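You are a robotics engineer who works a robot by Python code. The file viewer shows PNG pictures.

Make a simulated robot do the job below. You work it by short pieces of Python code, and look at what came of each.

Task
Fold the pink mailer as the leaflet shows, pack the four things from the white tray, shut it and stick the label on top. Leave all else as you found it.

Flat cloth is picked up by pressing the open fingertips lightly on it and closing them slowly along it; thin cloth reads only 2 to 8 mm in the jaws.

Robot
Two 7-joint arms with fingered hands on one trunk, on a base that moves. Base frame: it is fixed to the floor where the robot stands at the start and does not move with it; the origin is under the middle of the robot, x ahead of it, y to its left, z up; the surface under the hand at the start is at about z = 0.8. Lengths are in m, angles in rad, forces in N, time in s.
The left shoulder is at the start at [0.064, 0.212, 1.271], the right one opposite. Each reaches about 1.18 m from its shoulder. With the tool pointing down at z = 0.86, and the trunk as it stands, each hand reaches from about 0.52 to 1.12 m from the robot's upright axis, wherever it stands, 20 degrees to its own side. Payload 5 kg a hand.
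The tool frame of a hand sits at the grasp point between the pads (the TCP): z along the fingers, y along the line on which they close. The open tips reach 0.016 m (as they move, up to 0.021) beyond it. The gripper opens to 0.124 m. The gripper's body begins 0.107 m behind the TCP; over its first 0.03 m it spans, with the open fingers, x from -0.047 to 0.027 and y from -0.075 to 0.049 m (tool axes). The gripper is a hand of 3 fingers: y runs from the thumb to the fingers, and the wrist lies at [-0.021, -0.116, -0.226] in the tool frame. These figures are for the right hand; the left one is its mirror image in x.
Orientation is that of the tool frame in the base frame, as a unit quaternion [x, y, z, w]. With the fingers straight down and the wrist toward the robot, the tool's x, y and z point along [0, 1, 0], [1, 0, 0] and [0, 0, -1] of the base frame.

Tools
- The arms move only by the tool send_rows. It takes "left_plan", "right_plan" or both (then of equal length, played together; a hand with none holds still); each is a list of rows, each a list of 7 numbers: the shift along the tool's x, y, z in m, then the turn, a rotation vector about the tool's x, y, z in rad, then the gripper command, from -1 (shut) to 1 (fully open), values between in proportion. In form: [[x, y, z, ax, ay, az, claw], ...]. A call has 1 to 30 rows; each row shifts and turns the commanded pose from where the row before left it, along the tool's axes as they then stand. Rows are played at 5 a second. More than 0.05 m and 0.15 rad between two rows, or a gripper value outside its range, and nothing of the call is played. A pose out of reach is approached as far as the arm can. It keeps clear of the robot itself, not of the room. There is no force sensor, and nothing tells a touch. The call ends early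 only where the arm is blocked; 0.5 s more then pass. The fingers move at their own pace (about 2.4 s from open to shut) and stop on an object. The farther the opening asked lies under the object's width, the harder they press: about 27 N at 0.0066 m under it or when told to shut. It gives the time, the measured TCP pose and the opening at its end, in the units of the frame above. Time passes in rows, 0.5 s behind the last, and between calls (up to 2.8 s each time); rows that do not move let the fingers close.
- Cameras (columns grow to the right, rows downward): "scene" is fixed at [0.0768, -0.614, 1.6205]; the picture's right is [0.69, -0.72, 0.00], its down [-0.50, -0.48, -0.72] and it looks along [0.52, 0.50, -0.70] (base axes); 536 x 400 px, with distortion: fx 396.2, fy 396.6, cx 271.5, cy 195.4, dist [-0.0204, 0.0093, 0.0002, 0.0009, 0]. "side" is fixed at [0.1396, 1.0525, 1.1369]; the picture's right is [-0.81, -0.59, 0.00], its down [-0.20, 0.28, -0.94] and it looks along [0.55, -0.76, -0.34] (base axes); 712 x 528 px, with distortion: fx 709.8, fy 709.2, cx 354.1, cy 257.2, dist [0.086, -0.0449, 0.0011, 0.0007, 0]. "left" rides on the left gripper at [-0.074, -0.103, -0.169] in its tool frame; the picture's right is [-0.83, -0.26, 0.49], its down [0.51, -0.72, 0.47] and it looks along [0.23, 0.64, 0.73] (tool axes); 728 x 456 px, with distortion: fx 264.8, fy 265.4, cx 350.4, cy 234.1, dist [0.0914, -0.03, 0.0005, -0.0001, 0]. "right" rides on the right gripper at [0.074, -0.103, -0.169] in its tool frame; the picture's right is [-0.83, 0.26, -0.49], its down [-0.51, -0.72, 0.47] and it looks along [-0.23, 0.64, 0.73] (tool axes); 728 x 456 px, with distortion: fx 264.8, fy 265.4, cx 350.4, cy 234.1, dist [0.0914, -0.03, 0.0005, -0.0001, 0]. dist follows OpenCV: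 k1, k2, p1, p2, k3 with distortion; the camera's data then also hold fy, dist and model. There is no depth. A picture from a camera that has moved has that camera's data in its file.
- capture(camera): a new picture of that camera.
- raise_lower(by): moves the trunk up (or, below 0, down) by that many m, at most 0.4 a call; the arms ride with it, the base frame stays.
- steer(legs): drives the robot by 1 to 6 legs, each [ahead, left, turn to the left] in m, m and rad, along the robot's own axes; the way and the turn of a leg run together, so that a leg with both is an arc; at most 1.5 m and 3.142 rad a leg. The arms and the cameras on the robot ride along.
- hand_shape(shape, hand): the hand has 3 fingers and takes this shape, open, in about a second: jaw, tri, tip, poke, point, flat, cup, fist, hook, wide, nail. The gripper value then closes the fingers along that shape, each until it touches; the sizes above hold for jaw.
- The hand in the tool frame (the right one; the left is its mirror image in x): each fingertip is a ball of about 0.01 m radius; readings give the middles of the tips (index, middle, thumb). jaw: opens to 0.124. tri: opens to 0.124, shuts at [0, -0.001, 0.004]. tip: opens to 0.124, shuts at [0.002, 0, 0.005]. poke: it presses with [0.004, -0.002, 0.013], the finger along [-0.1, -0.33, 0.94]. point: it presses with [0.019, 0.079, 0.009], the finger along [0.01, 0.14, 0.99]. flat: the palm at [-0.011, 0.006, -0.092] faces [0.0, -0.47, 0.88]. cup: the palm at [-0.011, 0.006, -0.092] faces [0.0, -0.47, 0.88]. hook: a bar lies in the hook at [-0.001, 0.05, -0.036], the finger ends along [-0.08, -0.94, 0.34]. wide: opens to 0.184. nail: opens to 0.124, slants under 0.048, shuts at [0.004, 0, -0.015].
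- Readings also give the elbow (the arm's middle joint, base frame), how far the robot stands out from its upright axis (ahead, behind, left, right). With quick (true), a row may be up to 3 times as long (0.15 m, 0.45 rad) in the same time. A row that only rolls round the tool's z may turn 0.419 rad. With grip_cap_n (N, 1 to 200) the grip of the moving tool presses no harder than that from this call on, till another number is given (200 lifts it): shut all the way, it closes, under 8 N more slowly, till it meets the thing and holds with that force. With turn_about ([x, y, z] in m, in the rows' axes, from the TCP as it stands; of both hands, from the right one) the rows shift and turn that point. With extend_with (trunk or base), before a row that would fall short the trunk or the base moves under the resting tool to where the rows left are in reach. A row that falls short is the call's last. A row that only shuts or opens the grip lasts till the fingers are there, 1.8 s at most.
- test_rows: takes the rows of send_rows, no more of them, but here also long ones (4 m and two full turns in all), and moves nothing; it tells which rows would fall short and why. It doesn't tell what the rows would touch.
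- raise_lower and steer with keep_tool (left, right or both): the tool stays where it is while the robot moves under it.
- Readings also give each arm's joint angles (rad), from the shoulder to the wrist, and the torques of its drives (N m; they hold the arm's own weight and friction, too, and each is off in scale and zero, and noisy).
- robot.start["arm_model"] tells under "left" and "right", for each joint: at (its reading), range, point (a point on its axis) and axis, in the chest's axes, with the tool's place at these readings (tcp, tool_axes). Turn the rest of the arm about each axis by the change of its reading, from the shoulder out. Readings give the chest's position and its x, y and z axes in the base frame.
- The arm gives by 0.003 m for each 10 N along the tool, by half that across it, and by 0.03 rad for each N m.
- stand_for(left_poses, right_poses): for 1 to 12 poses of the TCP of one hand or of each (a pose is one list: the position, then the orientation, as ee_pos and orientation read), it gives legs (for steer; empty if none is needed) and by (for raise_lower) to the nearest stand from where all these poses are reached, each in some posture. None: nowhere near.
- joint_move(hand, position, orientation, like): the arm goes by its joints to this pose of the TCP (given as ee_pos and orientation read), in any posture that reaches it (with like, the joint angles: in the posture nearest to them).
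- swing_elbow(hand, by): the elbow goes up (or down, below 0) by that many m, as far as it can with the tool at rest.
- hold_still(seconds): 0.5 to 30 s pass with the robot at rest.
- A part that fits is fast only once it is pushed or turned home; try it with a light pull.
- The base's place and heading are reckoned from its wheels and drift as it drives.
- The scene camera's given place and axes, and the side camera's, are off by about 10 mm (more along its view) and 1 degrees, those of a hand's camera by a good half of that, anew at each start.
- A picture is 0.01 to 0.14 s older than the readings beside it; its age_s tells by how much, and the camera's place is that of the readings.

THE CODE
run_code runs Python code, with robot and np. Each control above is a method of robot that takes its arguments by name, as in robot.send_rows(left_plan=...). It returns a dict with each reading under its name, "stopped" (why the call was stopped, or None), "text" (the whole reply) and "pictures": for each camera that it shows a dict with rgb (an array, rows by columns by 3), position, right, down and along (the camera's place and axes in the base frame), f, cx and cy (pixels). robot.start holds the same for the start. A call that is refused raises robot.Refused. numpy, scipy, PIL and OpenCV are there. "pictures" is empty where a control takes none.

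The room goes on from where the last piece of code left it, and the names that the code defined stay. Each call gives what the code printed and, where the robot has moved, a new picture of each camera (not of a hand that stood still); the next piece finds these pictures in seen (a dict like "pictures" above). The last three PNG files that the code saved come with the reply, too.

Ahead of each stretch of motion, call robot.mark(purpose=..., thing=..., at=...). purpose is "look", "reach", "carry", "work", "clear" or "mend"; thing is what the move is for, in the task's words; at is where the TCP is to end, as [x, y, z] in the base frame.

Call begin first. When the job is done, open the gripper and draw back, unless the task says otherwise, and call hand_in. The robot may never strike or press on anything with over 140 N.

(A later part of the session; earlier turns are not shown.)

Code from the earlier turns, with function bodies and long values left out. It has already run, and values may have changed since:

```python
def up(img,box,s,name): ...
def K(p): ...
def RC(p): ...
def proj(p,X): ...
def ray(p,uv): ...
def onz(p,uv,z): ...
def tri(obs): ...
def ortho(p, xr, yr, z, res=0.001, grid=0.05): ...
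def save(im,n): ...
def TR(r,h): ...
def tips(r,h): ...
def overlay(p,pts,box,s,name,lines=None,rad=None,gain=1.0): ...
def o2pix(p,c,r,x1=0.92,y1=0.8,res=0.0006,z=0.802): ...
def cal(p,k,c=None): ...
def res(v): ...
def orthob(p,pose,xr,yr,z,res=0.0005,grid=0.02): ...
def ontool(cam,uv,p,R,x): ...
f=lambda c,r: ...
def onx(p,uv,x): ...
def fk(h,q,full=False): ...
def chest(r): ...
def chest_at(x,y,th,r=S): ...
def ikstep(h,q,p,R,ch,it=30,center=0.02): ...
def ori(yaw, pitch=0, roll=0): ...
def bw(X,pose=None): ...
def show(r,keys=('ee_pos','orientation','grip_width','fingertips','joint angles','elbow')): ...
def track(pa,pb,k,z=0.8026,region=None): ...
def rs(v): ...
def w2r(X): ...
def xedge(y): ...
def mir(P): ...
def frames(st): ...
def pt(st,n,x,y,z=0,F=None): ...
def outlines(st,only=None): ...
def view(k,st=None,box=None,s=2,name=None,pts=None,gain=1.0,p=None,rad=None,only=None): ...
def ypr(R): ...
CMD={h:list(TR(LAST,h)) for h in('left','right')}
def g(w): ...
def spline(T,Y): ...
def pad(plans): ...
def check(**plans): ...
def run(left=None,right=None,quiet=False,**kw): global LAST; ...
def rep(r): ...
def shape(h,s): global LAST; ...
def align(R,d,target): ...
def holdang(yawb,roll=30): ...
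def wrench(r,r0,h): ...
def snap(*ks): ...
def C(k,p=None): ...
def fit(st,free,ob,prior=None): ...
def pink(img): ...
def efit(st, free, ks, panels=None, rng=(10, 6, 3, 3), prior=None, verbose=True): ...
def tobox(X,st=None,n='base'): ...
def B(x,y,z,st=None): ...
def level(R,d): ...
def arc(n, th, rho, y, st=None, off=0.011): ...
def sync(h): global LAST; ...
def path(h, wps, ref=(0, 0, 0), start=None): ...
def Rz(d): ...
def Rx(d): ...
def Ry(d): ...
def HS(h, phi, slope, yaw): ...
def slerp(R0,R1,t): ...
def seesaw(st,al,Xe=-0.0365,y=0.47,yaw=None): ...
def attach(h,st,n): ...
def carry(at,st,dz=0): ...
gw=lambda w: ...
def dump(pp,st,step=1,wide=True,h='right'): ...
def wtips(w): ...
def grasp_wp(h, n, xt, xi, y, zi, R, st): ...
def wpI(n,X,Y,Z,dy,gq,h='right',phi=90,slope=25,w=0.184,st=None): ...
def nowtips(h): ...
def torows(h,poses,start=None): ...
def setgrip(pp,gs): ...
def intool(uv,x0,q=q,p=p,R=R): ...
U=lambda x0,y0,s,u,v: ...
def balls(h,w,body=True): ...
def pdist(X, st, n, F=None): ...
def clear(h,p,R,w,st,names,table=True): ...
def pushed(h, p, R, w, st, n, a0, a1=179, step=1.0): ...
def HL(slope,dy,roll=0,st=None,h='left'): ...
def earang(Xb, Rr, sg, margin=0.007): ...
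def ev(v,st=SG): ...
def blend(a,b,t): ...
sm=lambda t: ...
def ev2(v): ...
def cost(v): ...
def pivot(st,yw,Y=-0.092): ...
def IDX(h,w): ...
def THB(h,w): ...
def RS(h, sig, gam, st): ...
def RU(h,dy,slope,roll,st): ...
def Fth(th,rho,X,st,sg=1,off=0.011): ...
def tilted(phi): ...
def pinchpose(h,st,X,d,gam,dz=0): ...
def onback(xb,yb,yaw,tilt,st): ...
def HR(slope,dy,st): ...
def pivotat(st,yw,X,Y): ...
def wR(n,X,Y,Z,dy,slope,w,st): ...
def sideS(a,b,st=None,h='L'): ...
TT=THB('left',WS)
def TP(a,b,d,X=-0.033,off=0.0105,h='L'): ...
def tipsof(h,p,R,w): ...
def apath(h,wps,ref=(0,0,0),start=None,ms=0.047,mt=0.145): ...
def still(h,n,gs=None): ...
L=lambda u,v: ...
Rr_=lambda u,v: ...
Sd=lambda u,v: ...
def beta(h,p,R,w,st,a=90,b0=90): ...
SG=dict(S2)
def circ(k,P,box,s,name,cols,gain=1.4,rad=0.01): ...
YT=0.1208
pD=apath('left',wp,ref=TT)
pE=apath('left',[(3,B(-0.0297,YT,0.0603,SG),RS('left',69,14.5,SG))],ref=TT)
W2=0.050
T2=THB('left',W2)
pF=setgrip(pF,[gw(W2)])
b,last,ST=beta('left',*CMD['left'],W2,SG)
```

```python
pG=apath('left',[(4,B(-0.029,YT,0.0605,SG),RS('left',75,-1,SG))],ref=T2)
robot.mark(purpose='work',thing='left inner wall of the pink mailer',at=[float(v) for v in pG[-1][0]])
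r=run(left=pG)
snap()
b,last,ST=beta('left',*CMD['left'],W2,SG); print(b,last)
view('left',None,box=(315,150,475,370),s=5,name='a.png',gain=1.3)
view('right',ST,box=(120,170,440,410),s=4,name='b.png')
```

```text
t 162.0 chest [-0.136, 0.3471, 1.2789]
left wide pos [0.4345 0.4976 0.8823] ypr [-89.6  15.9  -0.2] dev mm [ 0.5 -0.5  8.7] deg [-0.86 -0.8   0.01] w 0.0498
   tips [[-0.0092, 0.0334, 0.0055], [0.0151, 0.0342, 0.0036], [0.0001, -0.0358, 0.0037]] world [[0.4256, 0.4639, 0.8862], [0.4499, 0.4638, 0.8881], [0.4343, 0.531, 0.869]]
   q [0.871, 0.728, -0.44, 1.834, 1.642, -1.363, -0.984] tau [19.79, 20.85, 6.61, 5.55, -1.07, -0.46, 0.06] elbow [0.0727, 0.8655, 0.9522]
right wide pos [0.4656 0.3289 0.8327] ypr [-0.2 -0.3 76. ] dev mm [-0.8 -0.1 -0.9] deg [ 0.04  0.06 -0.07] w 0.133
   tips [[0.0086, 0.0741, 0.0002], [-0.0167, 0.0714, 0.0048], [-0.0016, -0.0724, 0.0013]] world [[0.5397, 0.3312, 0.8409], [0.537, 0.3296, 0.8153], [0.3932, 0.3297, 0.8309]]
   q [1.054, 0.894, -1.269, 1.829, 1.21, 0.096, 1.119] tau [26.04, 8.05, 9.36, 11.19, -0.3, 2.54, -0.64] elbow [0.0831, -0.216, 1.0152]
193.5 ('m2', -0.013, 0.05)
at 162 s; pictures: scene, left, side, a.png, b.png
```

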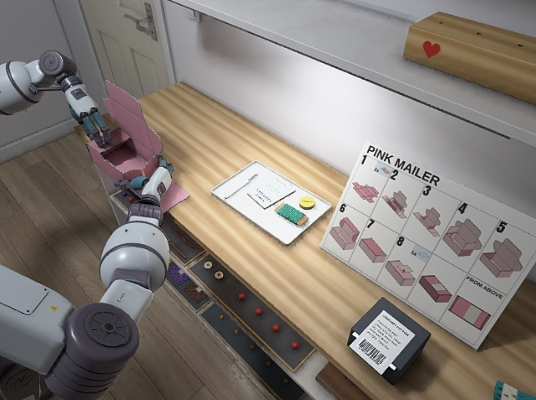

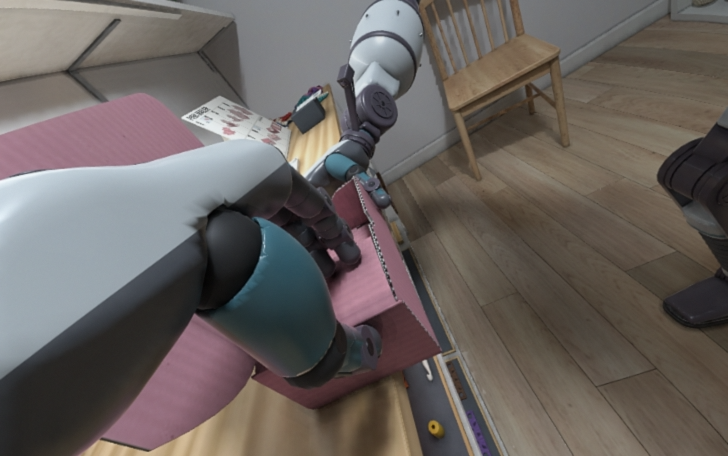

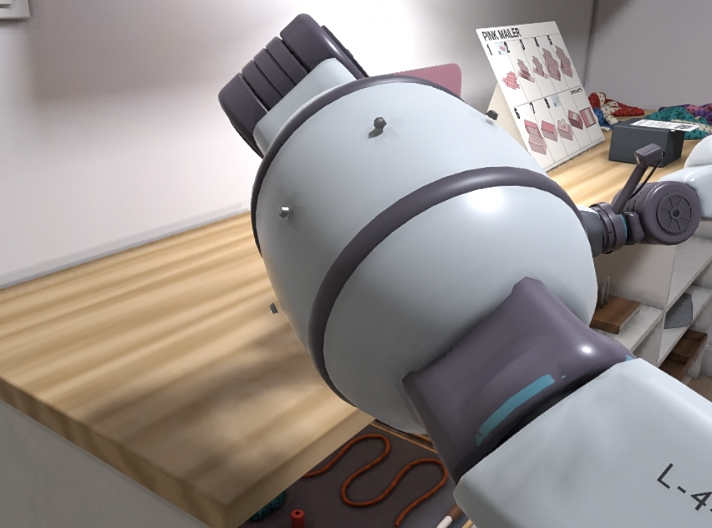

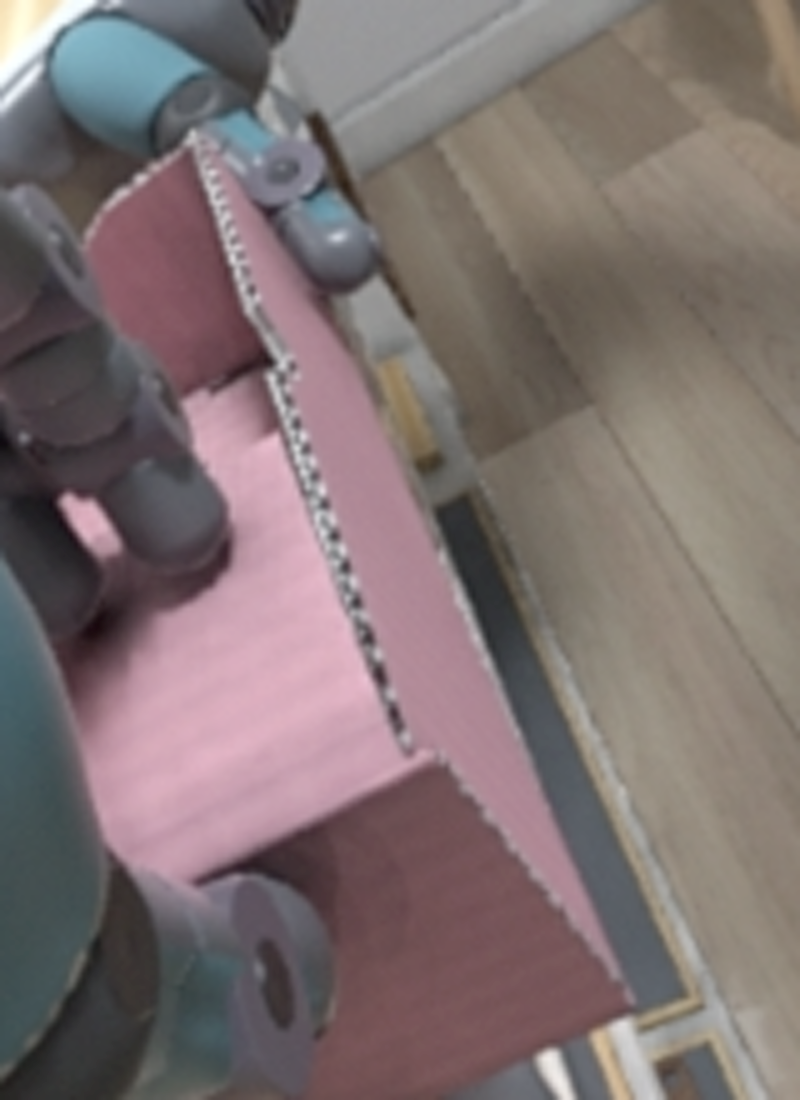

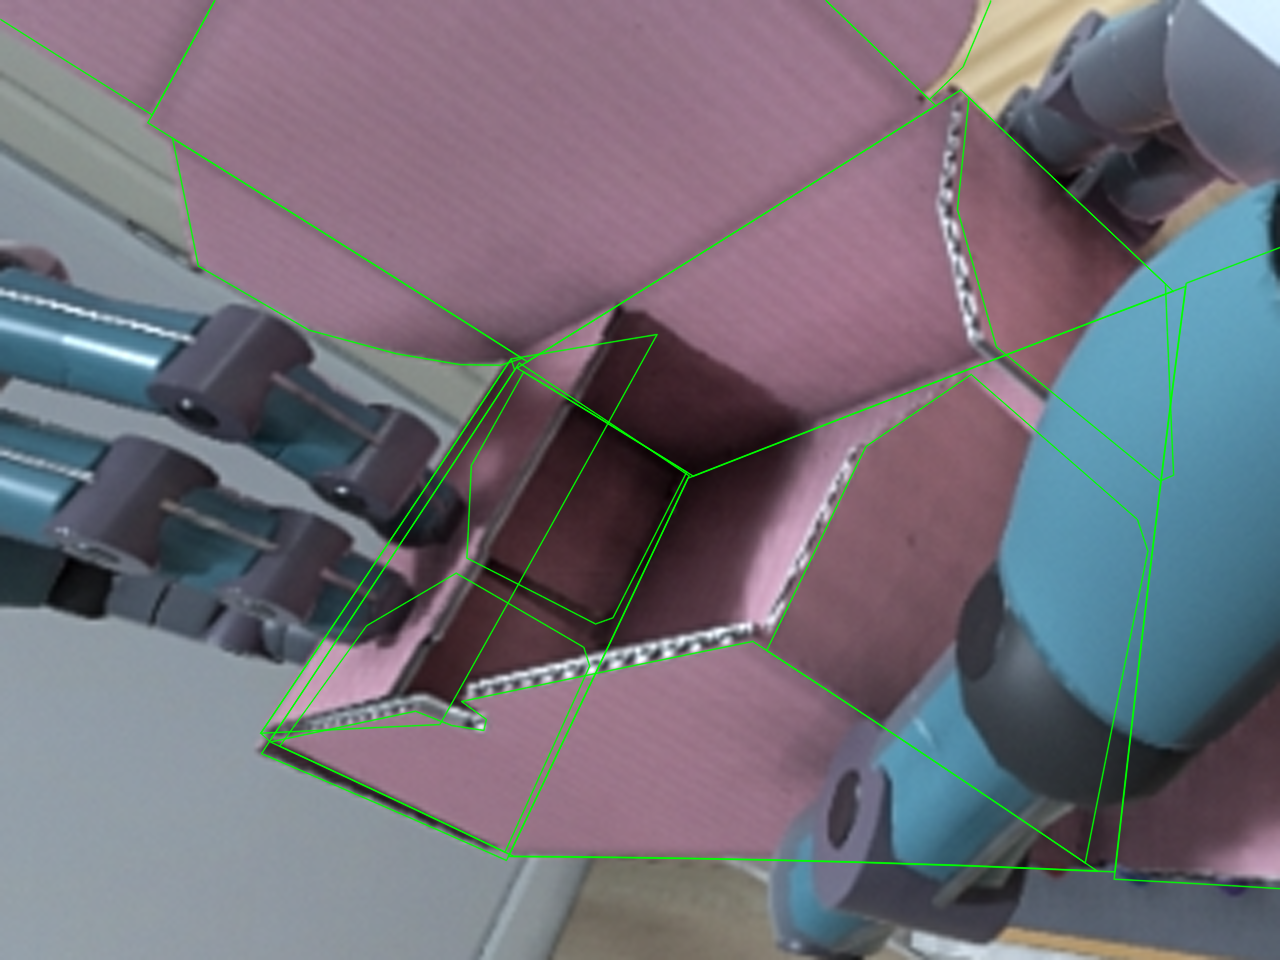

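```python
pF=apath('left',[(3,B(-0.029,YT,0.061,SG),RS('left',64,0,SG))],ref=T2)
pR=apath('right',[(5,CMD['right'][0]+[0.003,0,0],None)])
pR=setgrip(pR,[gw(0.1331),gw(0.1331),gw(0.138),gw(0.138),gw(0.143)])
robot.mark(purpose='mend',thing='front wall of the pink mailer',at=[float(v) for v in pR[-1][0]])
r=run(left=pF,right=pR)
snap()
b,last,ST=beta('left',*CMD['left'],W2,SG); print(b,last)
view('left',None,box=(315,150,475,370),s=5,name='a.png',gain=1.3)
view('right',ST,box=(120,170,440,410),s=4,name='b.png')
view('left',ST,box=(200,130,520,430),s=4,name='c.png',gain=1.3)
```

```text
t 163.9 chest [-0.1347, 0.3474, 1.2781]
left wide pos [0.4348 0.5013 0.881 ] ypr [-89.4  25.8  -0. ] dev mm [0.9 0.2 0.8] deg [ 0.23  0.02 -0.11] w 0.0485
   tips [[-0.0092, 0.0334, 0.0055], [0.0152, 0.0347, 0.0049], [0.0001, -0.0358, 0.0037]] world [[0.4259, 0.4687, 0.8906], [0.4503, 0.4681, 0.8917], [0.4346, 0.5319, 0.8621]]
   q [0.791, 0.707, -0.353, 1.791, 1.782, -1.33, -1.108] tau [26.06, 22.55, 11.53, 11.17, 1.49, 0.78, 0.08] elbow [0.0522, 0.8581, 0.9343]
right wide pos [0.4692 0.329  0.8333] ypr [-0.  -0.  76.1] dev mm [-0.2  0.  -0.3] deg [ 0.11  0.   -0.12] w 0.143
   tips [[0.0087, 0.0795, -0.0027], [-0.0159, 0.0803, 0.0002], [-0.001, -0.0798, -0.0025]] world [[0.5487, 0.3285, 0.8424], [0.5495, 0.3254, 0.8178], [0.3894, 0.3263, 0.8329]]
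   q [1.059, 0.89, -1.272, 1.826, 1.208, 0.098, 1.121] tau [26.78, 9.77, 10.61, 9.51, -0.11, 2.48, -0.63] elbow [0.0857, -0.2123, 1.0107]
179.0 ('i2', -0.038, 0.047)
at 164 s; pictures: scene, right, left, side, a.png, b.png, c.png
```

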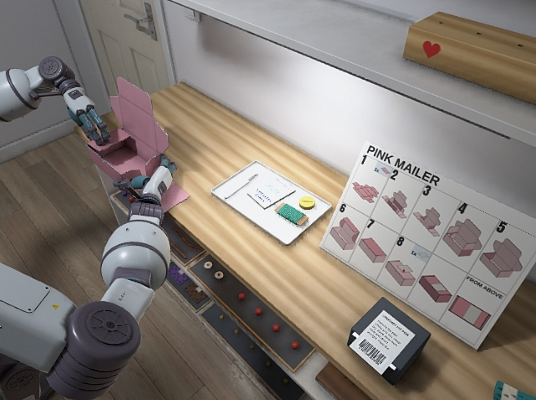

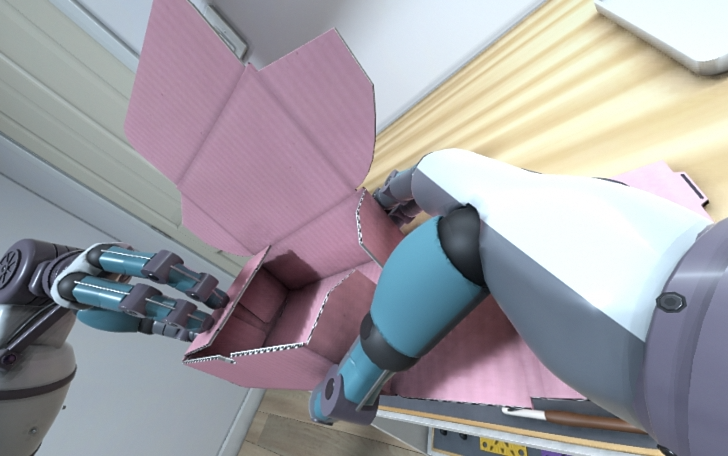

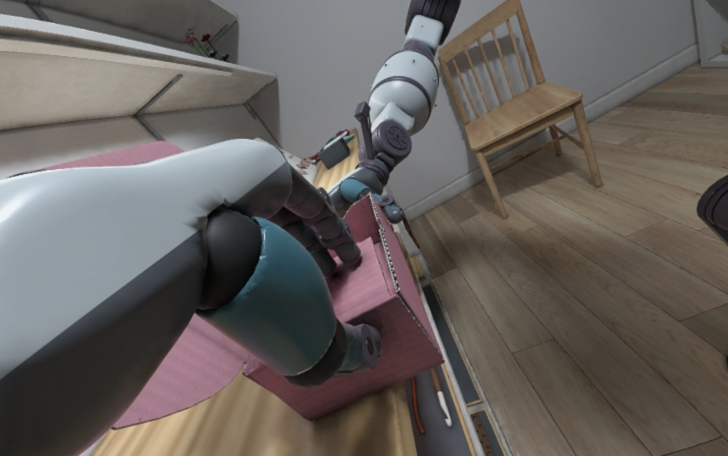

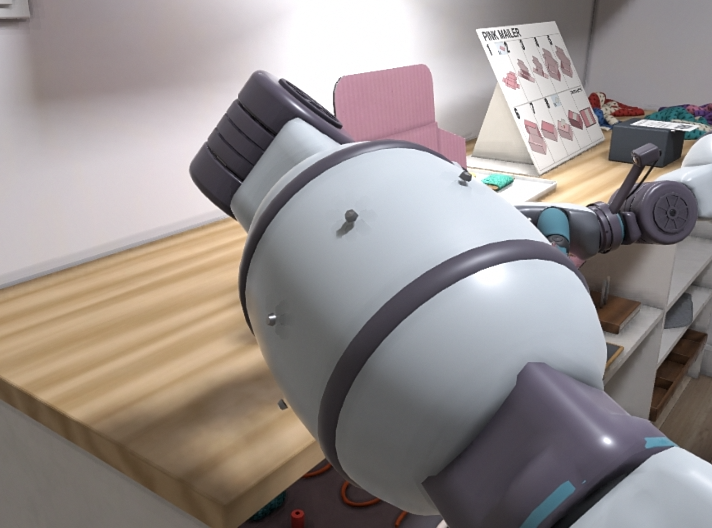

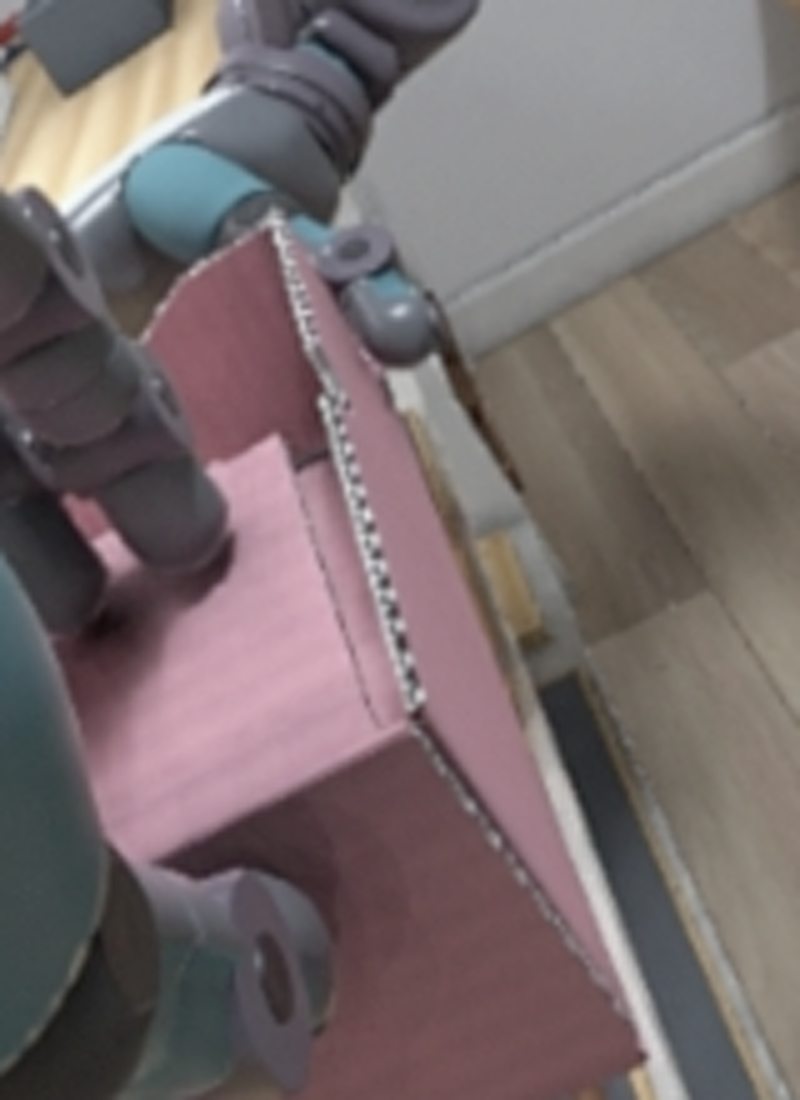

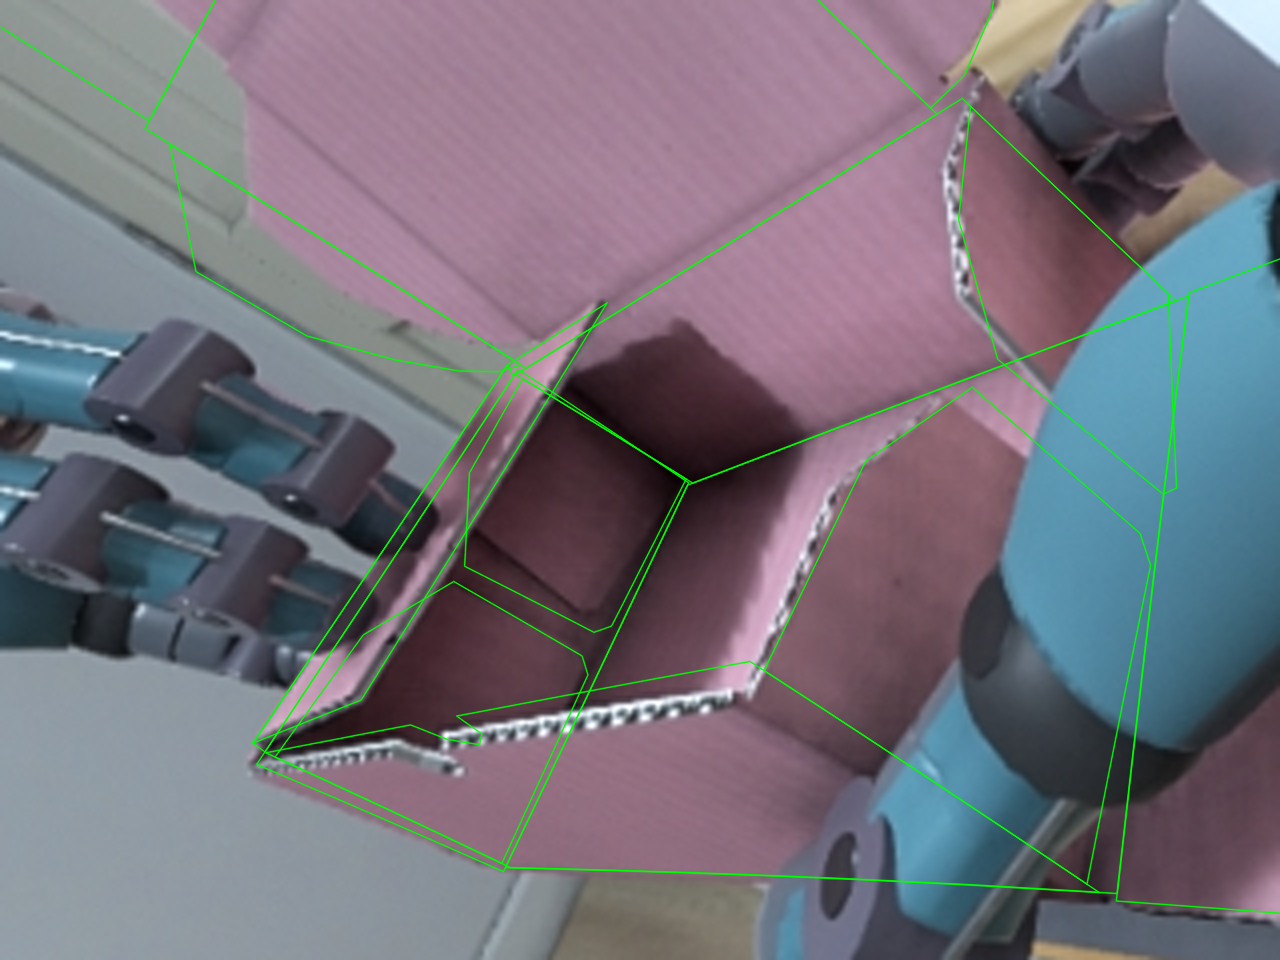

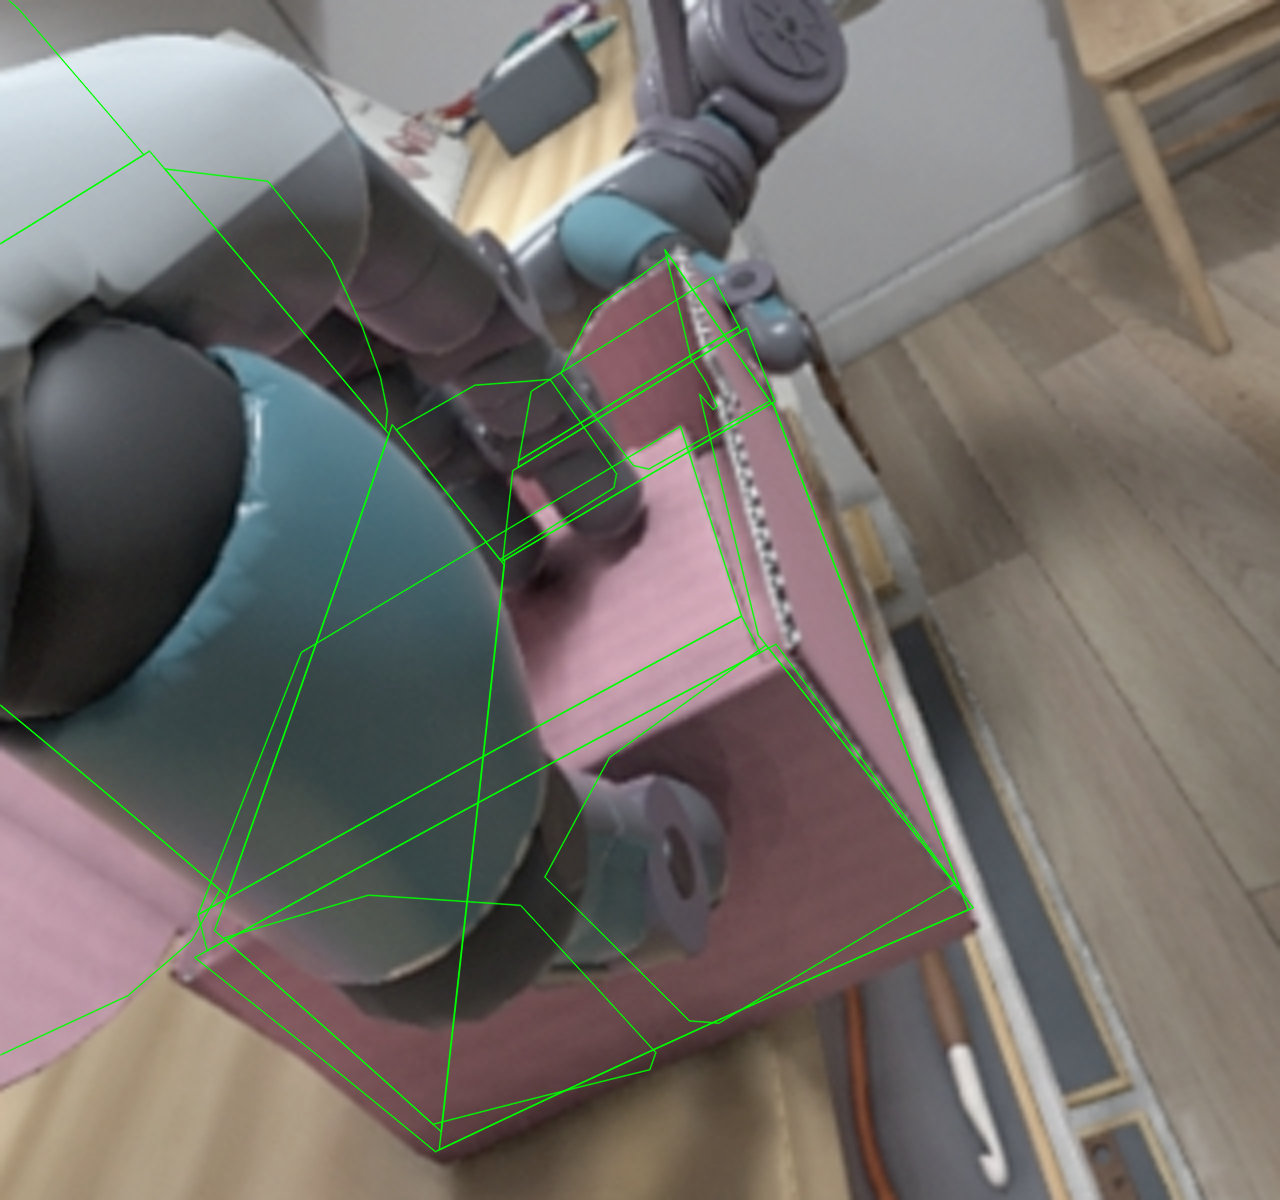

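```python
W2=0.0485; T2=THB('left',W2)
pG=apath('left',[(3,B(-0.028,YT,0.059,SG),RS('left',79,0,SG)),(3,B(-0.027,YT,0.054,SG),RS('left',93,0,SG))],ref=T2)
for p,R,gr in pG:
    b,last,s=beta('left',p,R,W2,SG,b0=140); print(b,last,np.round(tobox(np.array([p+R@IDX('left',W2),p+R@T2]),SG,'base'),3).tolist(), clear('left',p,R,W2,s,['sideL','spineL','dustL','lid','front'],False))
check(left=pG)
robot.mark(purpose='work',thing='left inner wall of the pink mailer',at=[float(v) for v in pG[-1][0]])
r=run(left=pG)
snap()
b,last,ST=beta('left',*CMD['left'],W2,SG); print(b,last); ST.update(back=83,front=87.5)
view('right',ST,box=(120,170,440,410),s=4,name='b.png')
view('left',ST,box=(200,130,520,430),s=4,name='c.png',gain=1.3)
```

```text
185.0 ('i2', -0.038, 0.047) [[-0.037, 0.056, 0.084], [-0.029, 0.12, 0.06]] {'sideL': (0.0011, 't2'), 'spineL': (0.0061, 't2'), 'dustL': (0.0469, 'palm'), 'lid': (0.0476, 'palm'), 'front': (0.014, 'i2')}
193.0 ('i2', -0.037, 0.048) [[-0.037, 0.055, 0.077], [-0.028, 0.121, 0.059]] {'sideL': (0.0014, 't2'), 'spineL': (0.0062, 't2'), 'dustL': (0.0462, 'palm'), 'lid': (0.0468, 'palm'), 'front': (0.0121, 'i2')}
200.5 ('i2', -0.037, 0.049) [[-0.036, 0.053, 0.07], [-0.028, 0.121, 0.058]] {'sideL': (0.0016, 't2'), 'spineL': (0.0058, 't2'), 'dustL': (0.0454, 'palm'), 'lid': (0.0459, 'palm'), 'front': (0.0121, 'i2')}
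208.5 ('i2', -0.037, 0.051) [[-0.036, 0.052, 0.062], [-0.028, 0.121, 0.057]] {'sideL': (0.0017, 't2'), 'spineL': (0.0052, 't2'), 'dustL': (0.0446, 'palm'), 'lid': (0.045, 'palm'), 'front': (0.0125, 'i2')}
216.0 ('i2', -0.036, 0.054) [[-0.036, 0.052, 0.053], [-0.027, 0.121, 0.055]] {'sideL': (0.0017, 't2'), 'spineL': (0.0042, 't2'), 'dustL': (0.0438, 'palm'), 'lid': (0.044, 'palm'), 'front': (0.0129, 'i1')}
220.0 ('i2', -0.036, 0.056) [[-0.035, 0.052, 0.048], [-0.027, 0.121, 0.053]] {'sideL': (0.0018, 't2'), 'spineL': (0.0033, 't2'), 'dustL': (0.0433, 'palm'), 'lid': (0.0433, 'palm'), 'front': (0.013, 'i1')}
left rows 6 max step 0.005 turn 0.098 ik err 0.0000 margin 0.60 elbow [0.12 0.87 0.99] q [ 1.05  0.76 -0.7   1.88  1.41 -1.41 -0.79]
every row is in reach
left fingertips at the last pose, as now bent (base frame): [[0.427, 0.463, 0.849], [0.451, 0.463, 0.849], [0.436, 0.533, 0.854]]
t 165.6 chest [-0.1347, 0.3472, 1.2781]
left wide pos [0.4362 0.4972 0.8575] ypr [-89.4  -3.1   0.2] dev mm [0.2 0.6 1.3] deg [ 0.09 -0.24 -0.13] w 0.048
   tips [[-0.0092, 0.0334, 0.0055], [0.0152, 0.0347, 0.0049], [0.0001, -0.0358, 0.0037]] world [[0.4274, 0.4641, 0.8502], [0.4518, 0.463, 0.8508], [0.436, 0.5331, 0.8557]]
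   q [0.998, 0.717, -0.62, 1.883, 1.365, -1.475, -0.801] tau [30.6, 17.63, 12.71, 9.48, 0.88, 0.62, 0.05] elbow [0.1146, 0.8559, 0.9752]
right wide pos [0.469  0.3295 0.8335] ypr [ 0.3  0.2 76.2] dev mm [-0.4  0.5 -0.1] deg [ 0.16 -0.05 -0.06] w 0.1434
   tips [[0.0088, 0.0793, -0.0022], [-0.0159, 0.0803, 0.0002], [-0.001, -0.0815, -0.0033]] world [[0.5483, 0.3296, 0.8426], [0.5493, 0.326, 0.8181], [0.3875, 0.326, 0.8332]]
   q [1.063, 0.89, -1.274, 1.824, 1.208, 0.098, 1.122] tau [26.48, 9.69, 11.09, 9.74, 0.0, 2.43, -0.58] elbow [0.0867, -0.2158, 1.0131]
220.0 ('i2', -0.036, 0.056)
at 166 s; pictures: scene, left, side, b.png, c.png
```

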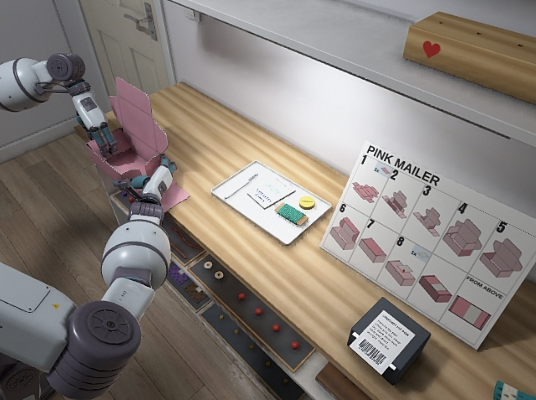

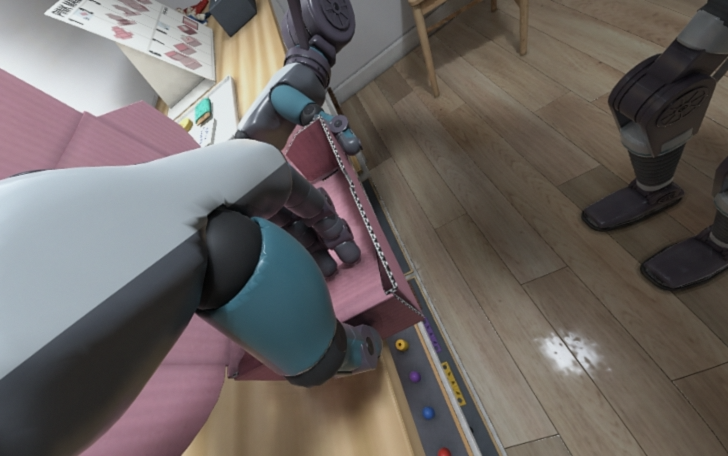

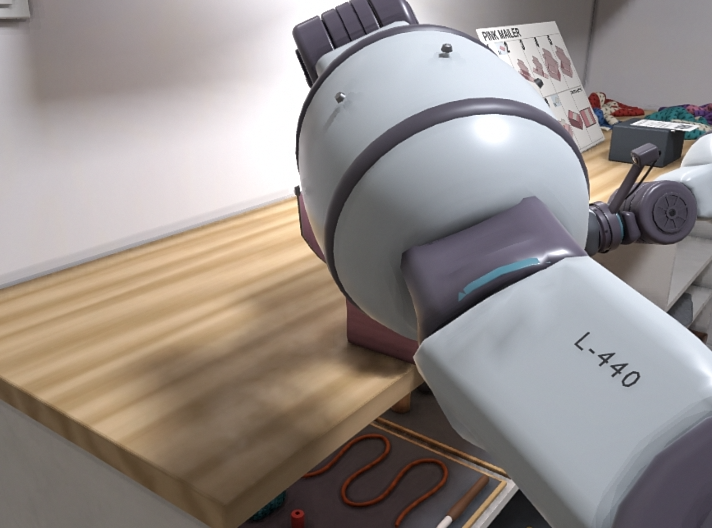

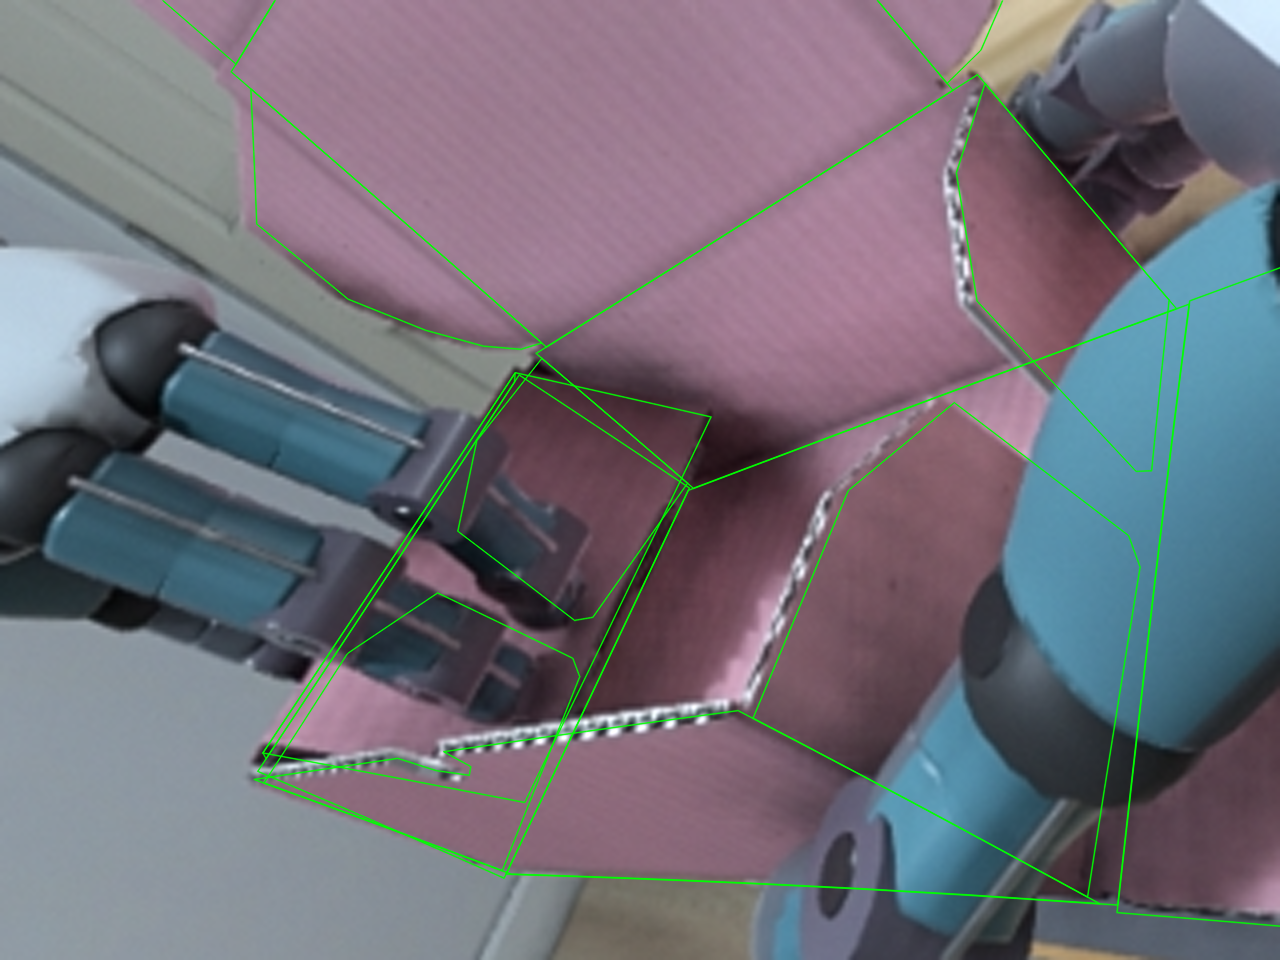

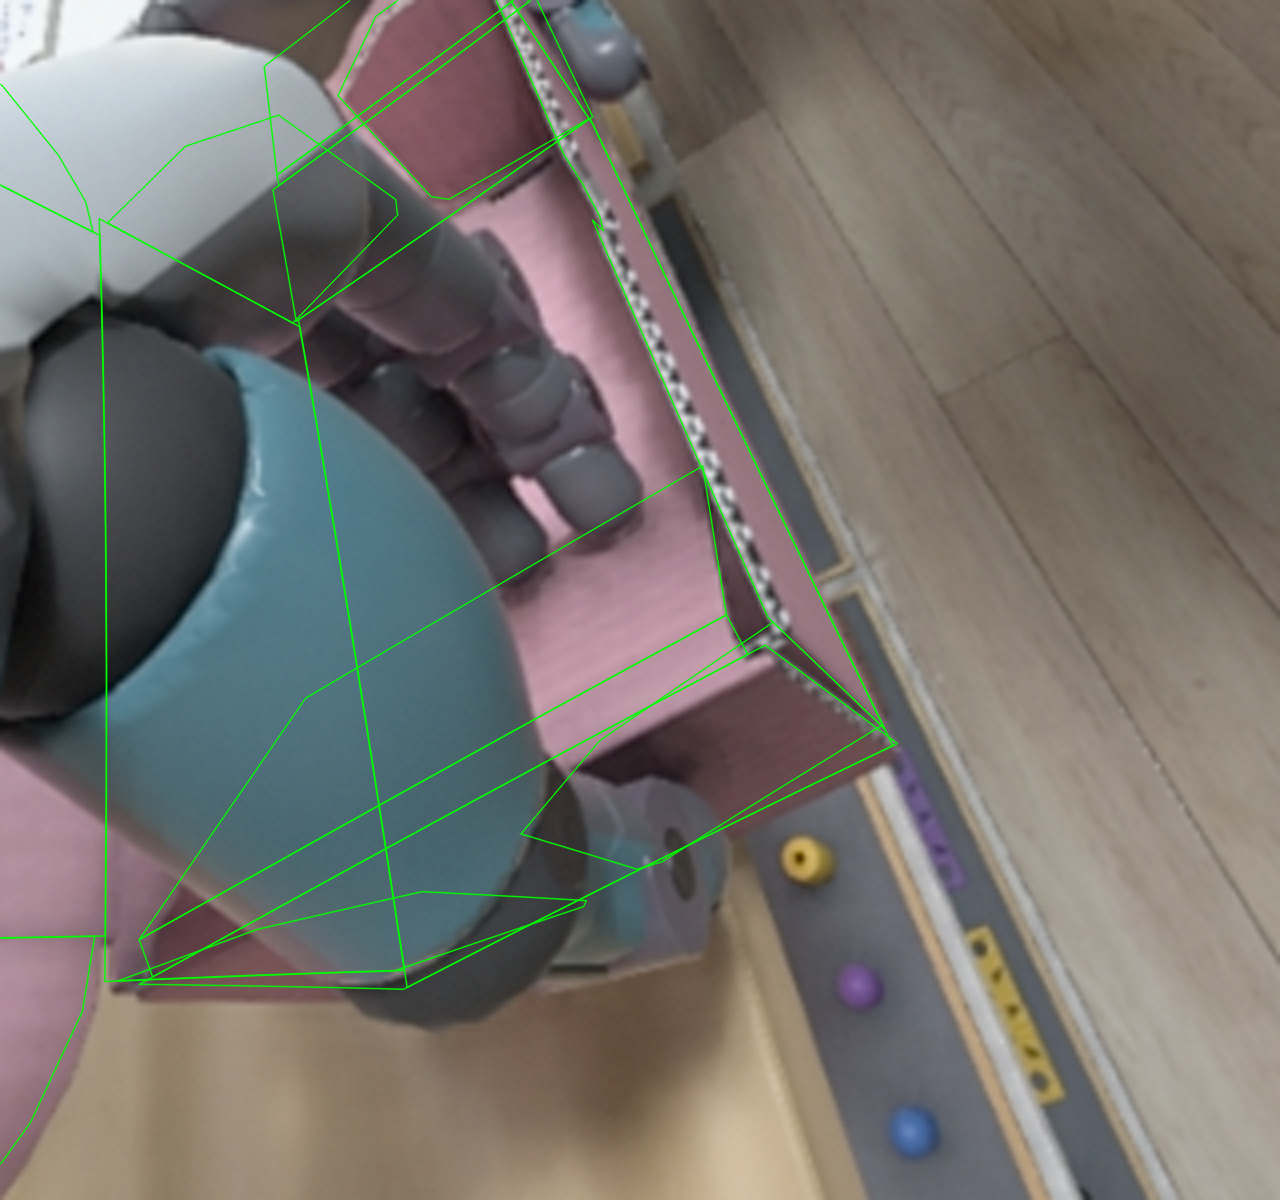

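```python
def closepath(h,st,w0,keys,YT):
    # keys: (rows, X, z of the thumb, sigma, gamma, width); the thumb stays on the outer wall
    sg=1 if h=='left' else -1
    p0,R0=CMD[h]; t0=p0+R0@THB(h,w0); wps=[]
    for n,X,z,sig,gam,w in keys:
        R=RS(h,sig,gam,st); wps.append((n,B(X,sg*YT,z,st)-R@THB(h,w),R,gw(w)))
    return apath(h,wps)
pH=closepath('left',SG,W2,[(4,-0.022,0.034,93,0,0.030),(4,-0.018,0.024,91,0,0.008)],YT)
for p,R,gr in pH:
    w=(gr+1)/2*0.184
    b,last,s=beta('left',p,R,w,SG,b0=200); print(round(w,4),b,last,np.round(tobox(np.array([p+R@IDX('left',w),p+R@THB('left',w)]),SG,'base'),3).tolist(), clear('left',p,R,w,s,['sideL','spineL','dustL','lid','front','base'],False))
check(left=pH)
```

```text
0.0465 225.0 ('i2', -0.035, 0.056) [[-0.035, 0.055, 0.044], [-0.026, 0.121, 0.049]] {'sideL': (0.0024, 't2'), 'spineL': (0.0046, 't1'), 'dustL': (0.0424, 'palm'), 'lid': (0.0425, 'palm'), 'front': (0.0139, 'i1'), 'base': (0.0333, 'i2')}
0.0414 232.0 ('i2', -0.034, 0.055) [[-0.033, 0.06, 0.039], [-0.025, 0.121, 0.044]] {'sideL': (0.0022, 't2'), 'spineL': (0.005, 't1'), 'dustL': (0.0407, 'palm'), 'lid': (0.0414, 'palm'), 'front': (0.0151, 'i1'), 'base': (0.0279, 'i2')}
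0.0356 240.0 ('i2', -0.032, 0.054) [[-0.032, 0.066, 0.033], [-0.023, 0.121, 0.038]] {'sideL': (0.0021, 't2'), 'spineL': (0.006, 't1'), 'dustL': (0.0392, 'palm'), 'lid': (0.0404, 'palm'), 'front': (0.0165, 'i1'), 'base': (0.0223, 'i2')}
0.03 247.0 ('i2', -0.031, 0.054) [[-0.03, 0.071, 0.029], [-0.022, 0.121, 0.033]] {'sideL': (0.002, 't2'), 'spineL': (0.0072, 't1'), 'dustL': (0.0377, 'palm'), 'lid': (0.0392, 'palm'), 'front': (0.0177, 'i0'), 'base': (0.0181, 'i2')}
0.0239 254.0 ('i2', -0.03, 0.053) [[-0.029, 0.077, 0.026], [-0.021, 0.121, 0.03]] {'sideL': (0.002, 't2'), 'spineL': (0.009, 't1'), 'dustL': (0.0363, 'wrist'), 'lid': (0.0383, 'palm'), 'front': (0.0188, 'i0'), 'base': (0.0154, 'i2')}
0.0172 262.0 ('i2', -0.029, 0.052) [[-0.028, 0.084, 0.024], [-0.02, 0.121, 0.027]] {'sideL': (0.0021, 't2'), 'spineL': (0.0114, 't1'), 'dustL': (0.0347, 'wrist'), 'lid': (0.0375, 'palm'), 'front': (0.02, 'i0'), 'base': (0.0131, 'i2')}
0.0114 268.5 ('i2', -0.028, 0.051) [[-0.027, 0.089, 0.022], [-0.019, 0.121, 0.025]] {'sideL': (0.0022, 't2'), 'spineL': (0.0138, 't1'), 'dustL': (0.0334, 'wrist'), 'lid': (0.0368, 'palm'), 'front': (0.0209, 'i0'), 'base': (0.0113, 'i2')}
0.008 272.5 ('i2', -0.027, 0.051) [[-0.027, 0.093, 0.021], [-0.018, 0.121, 0.023]] {'sideL': (0.0022, 't2'), 'spineL': (0.0153, 't1'), 'dustL': (0.0327, 'wrist'), 'lid': (0.0365, 'palm'), 'front': (0.0214, 'i0'), 'base': (0.0103, 'i2')}
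left rows 8 max step 0.007 turn 0.012 ik err 0.0000 margin 0.55 elbow [0.11 0.89 1.  ] q [ 1.04  0.81 -0.74  1.82  1.47 -1.33 -0.88]
every row is in reach
left fingertips at the last pose, as now bent (base frame): [[0.436, 0.483, 0.822], [0.46, 0.483, 0.822], [0.444, 0.554, 0.825]]
at 166 s; pictures: scene, side
```

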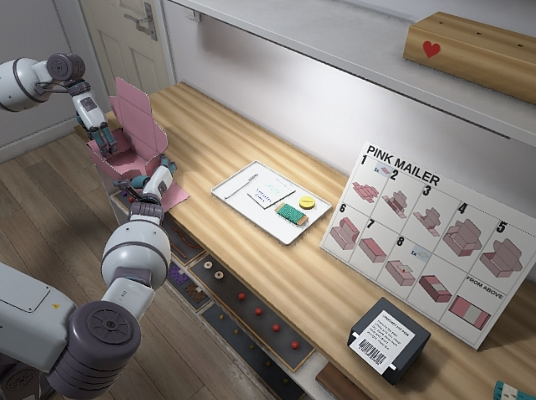

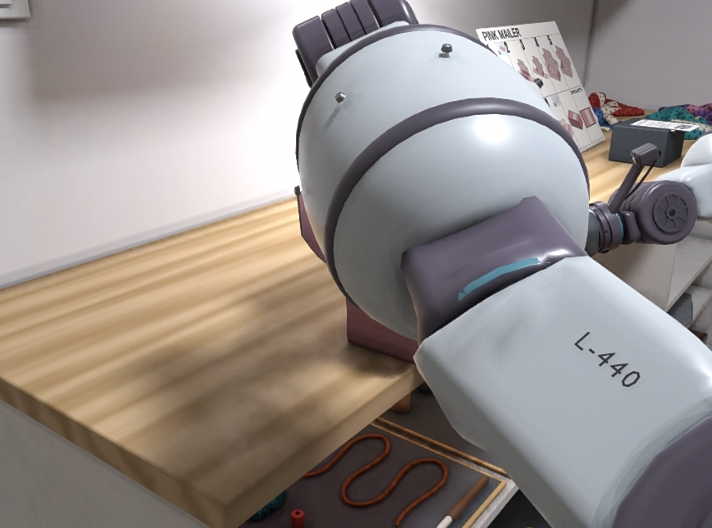

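```python
pR=setgrip(apath('right',[(4,CMD['right'][0]+[-0.002,0,0],None)]),[gw(0.135)])
robot.mark(purpose='work',thing='left inner wall of the pink mailer',at=[float(v) for v in pH[-1][0]])
r=run(left=pH,right=pR)
snap()
ST=sideS(90,90); ST.update(back=87,front=90)
print(np.round(tobox(nowtips('left'),SG,'base'),4).tolist())
view('right',ST,box=(120,170,440,410),s=4,name='b.png')
view('left',ST,box=(200,130,520,430),s=4,name='c.png',gain=1.3)
```

```text
t 167.7 chest [-0.1352, 0.3473, 1.2782]
left wide pos [0.4447 0.5152 0.8319] ypr [-89.4  -0.9   0.1] dev mm [-0.  -1.8  4.2] deg [-0.08 -0.12 -0.12] w 0.0286
   tips [[-0.0091, 0.0217, 0.0047], [0.0161, 0.0229, 0.0043], [-0.0007, -0.0181, 0.0025]] world [[0.4358, 0.4935, 0.8268], [0.461, 0.4925, 0.8273], [0.4438, 0.5333, 0.8297]]
   q [0.956, 0.731, -0.597, 1.824, 1.4, -1.428, -0.897] tau [28.88, 21.86, 13.46, 7.58, 0.14, 0.61, -0.19] elbow [0.0964, 0.8649, 0.9677]
right wide pos [0.4684 0.328  0.834 ] ypr [-0.3 -0.1 76. ] dev mm [ 1.  -1.   0.4] deg [ 0.04  0.04 -0.3 ] w 0.1364
   tips [[0.0095, 0.074, 0.0005], [-0.0155, 0.0734, 0.0039], [0.0009, -0.07, 0.0007]] world [[0.5424, 0.3305, 0.8431], [0.5418, 0.3278, 0.818], [0.3984, 0.3291, 0.8347]]
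   q [1.038, 0.888, -1.246, 1.829, 1.215, 0.086, 1.107] tau [25.91, 10.85, 9.81, 9.23, 0.02, 1.94, -0.69] elbow [0.0795, -0.2147, 1.0094]
[[-0.027, 0.0853, 0.0217], [-0.002, 0.084, 0.0217], [-0.0185, 0.1252, 0.0247]]
at 168 s; pictures: scene, right, left, side, b.png, c.png
```

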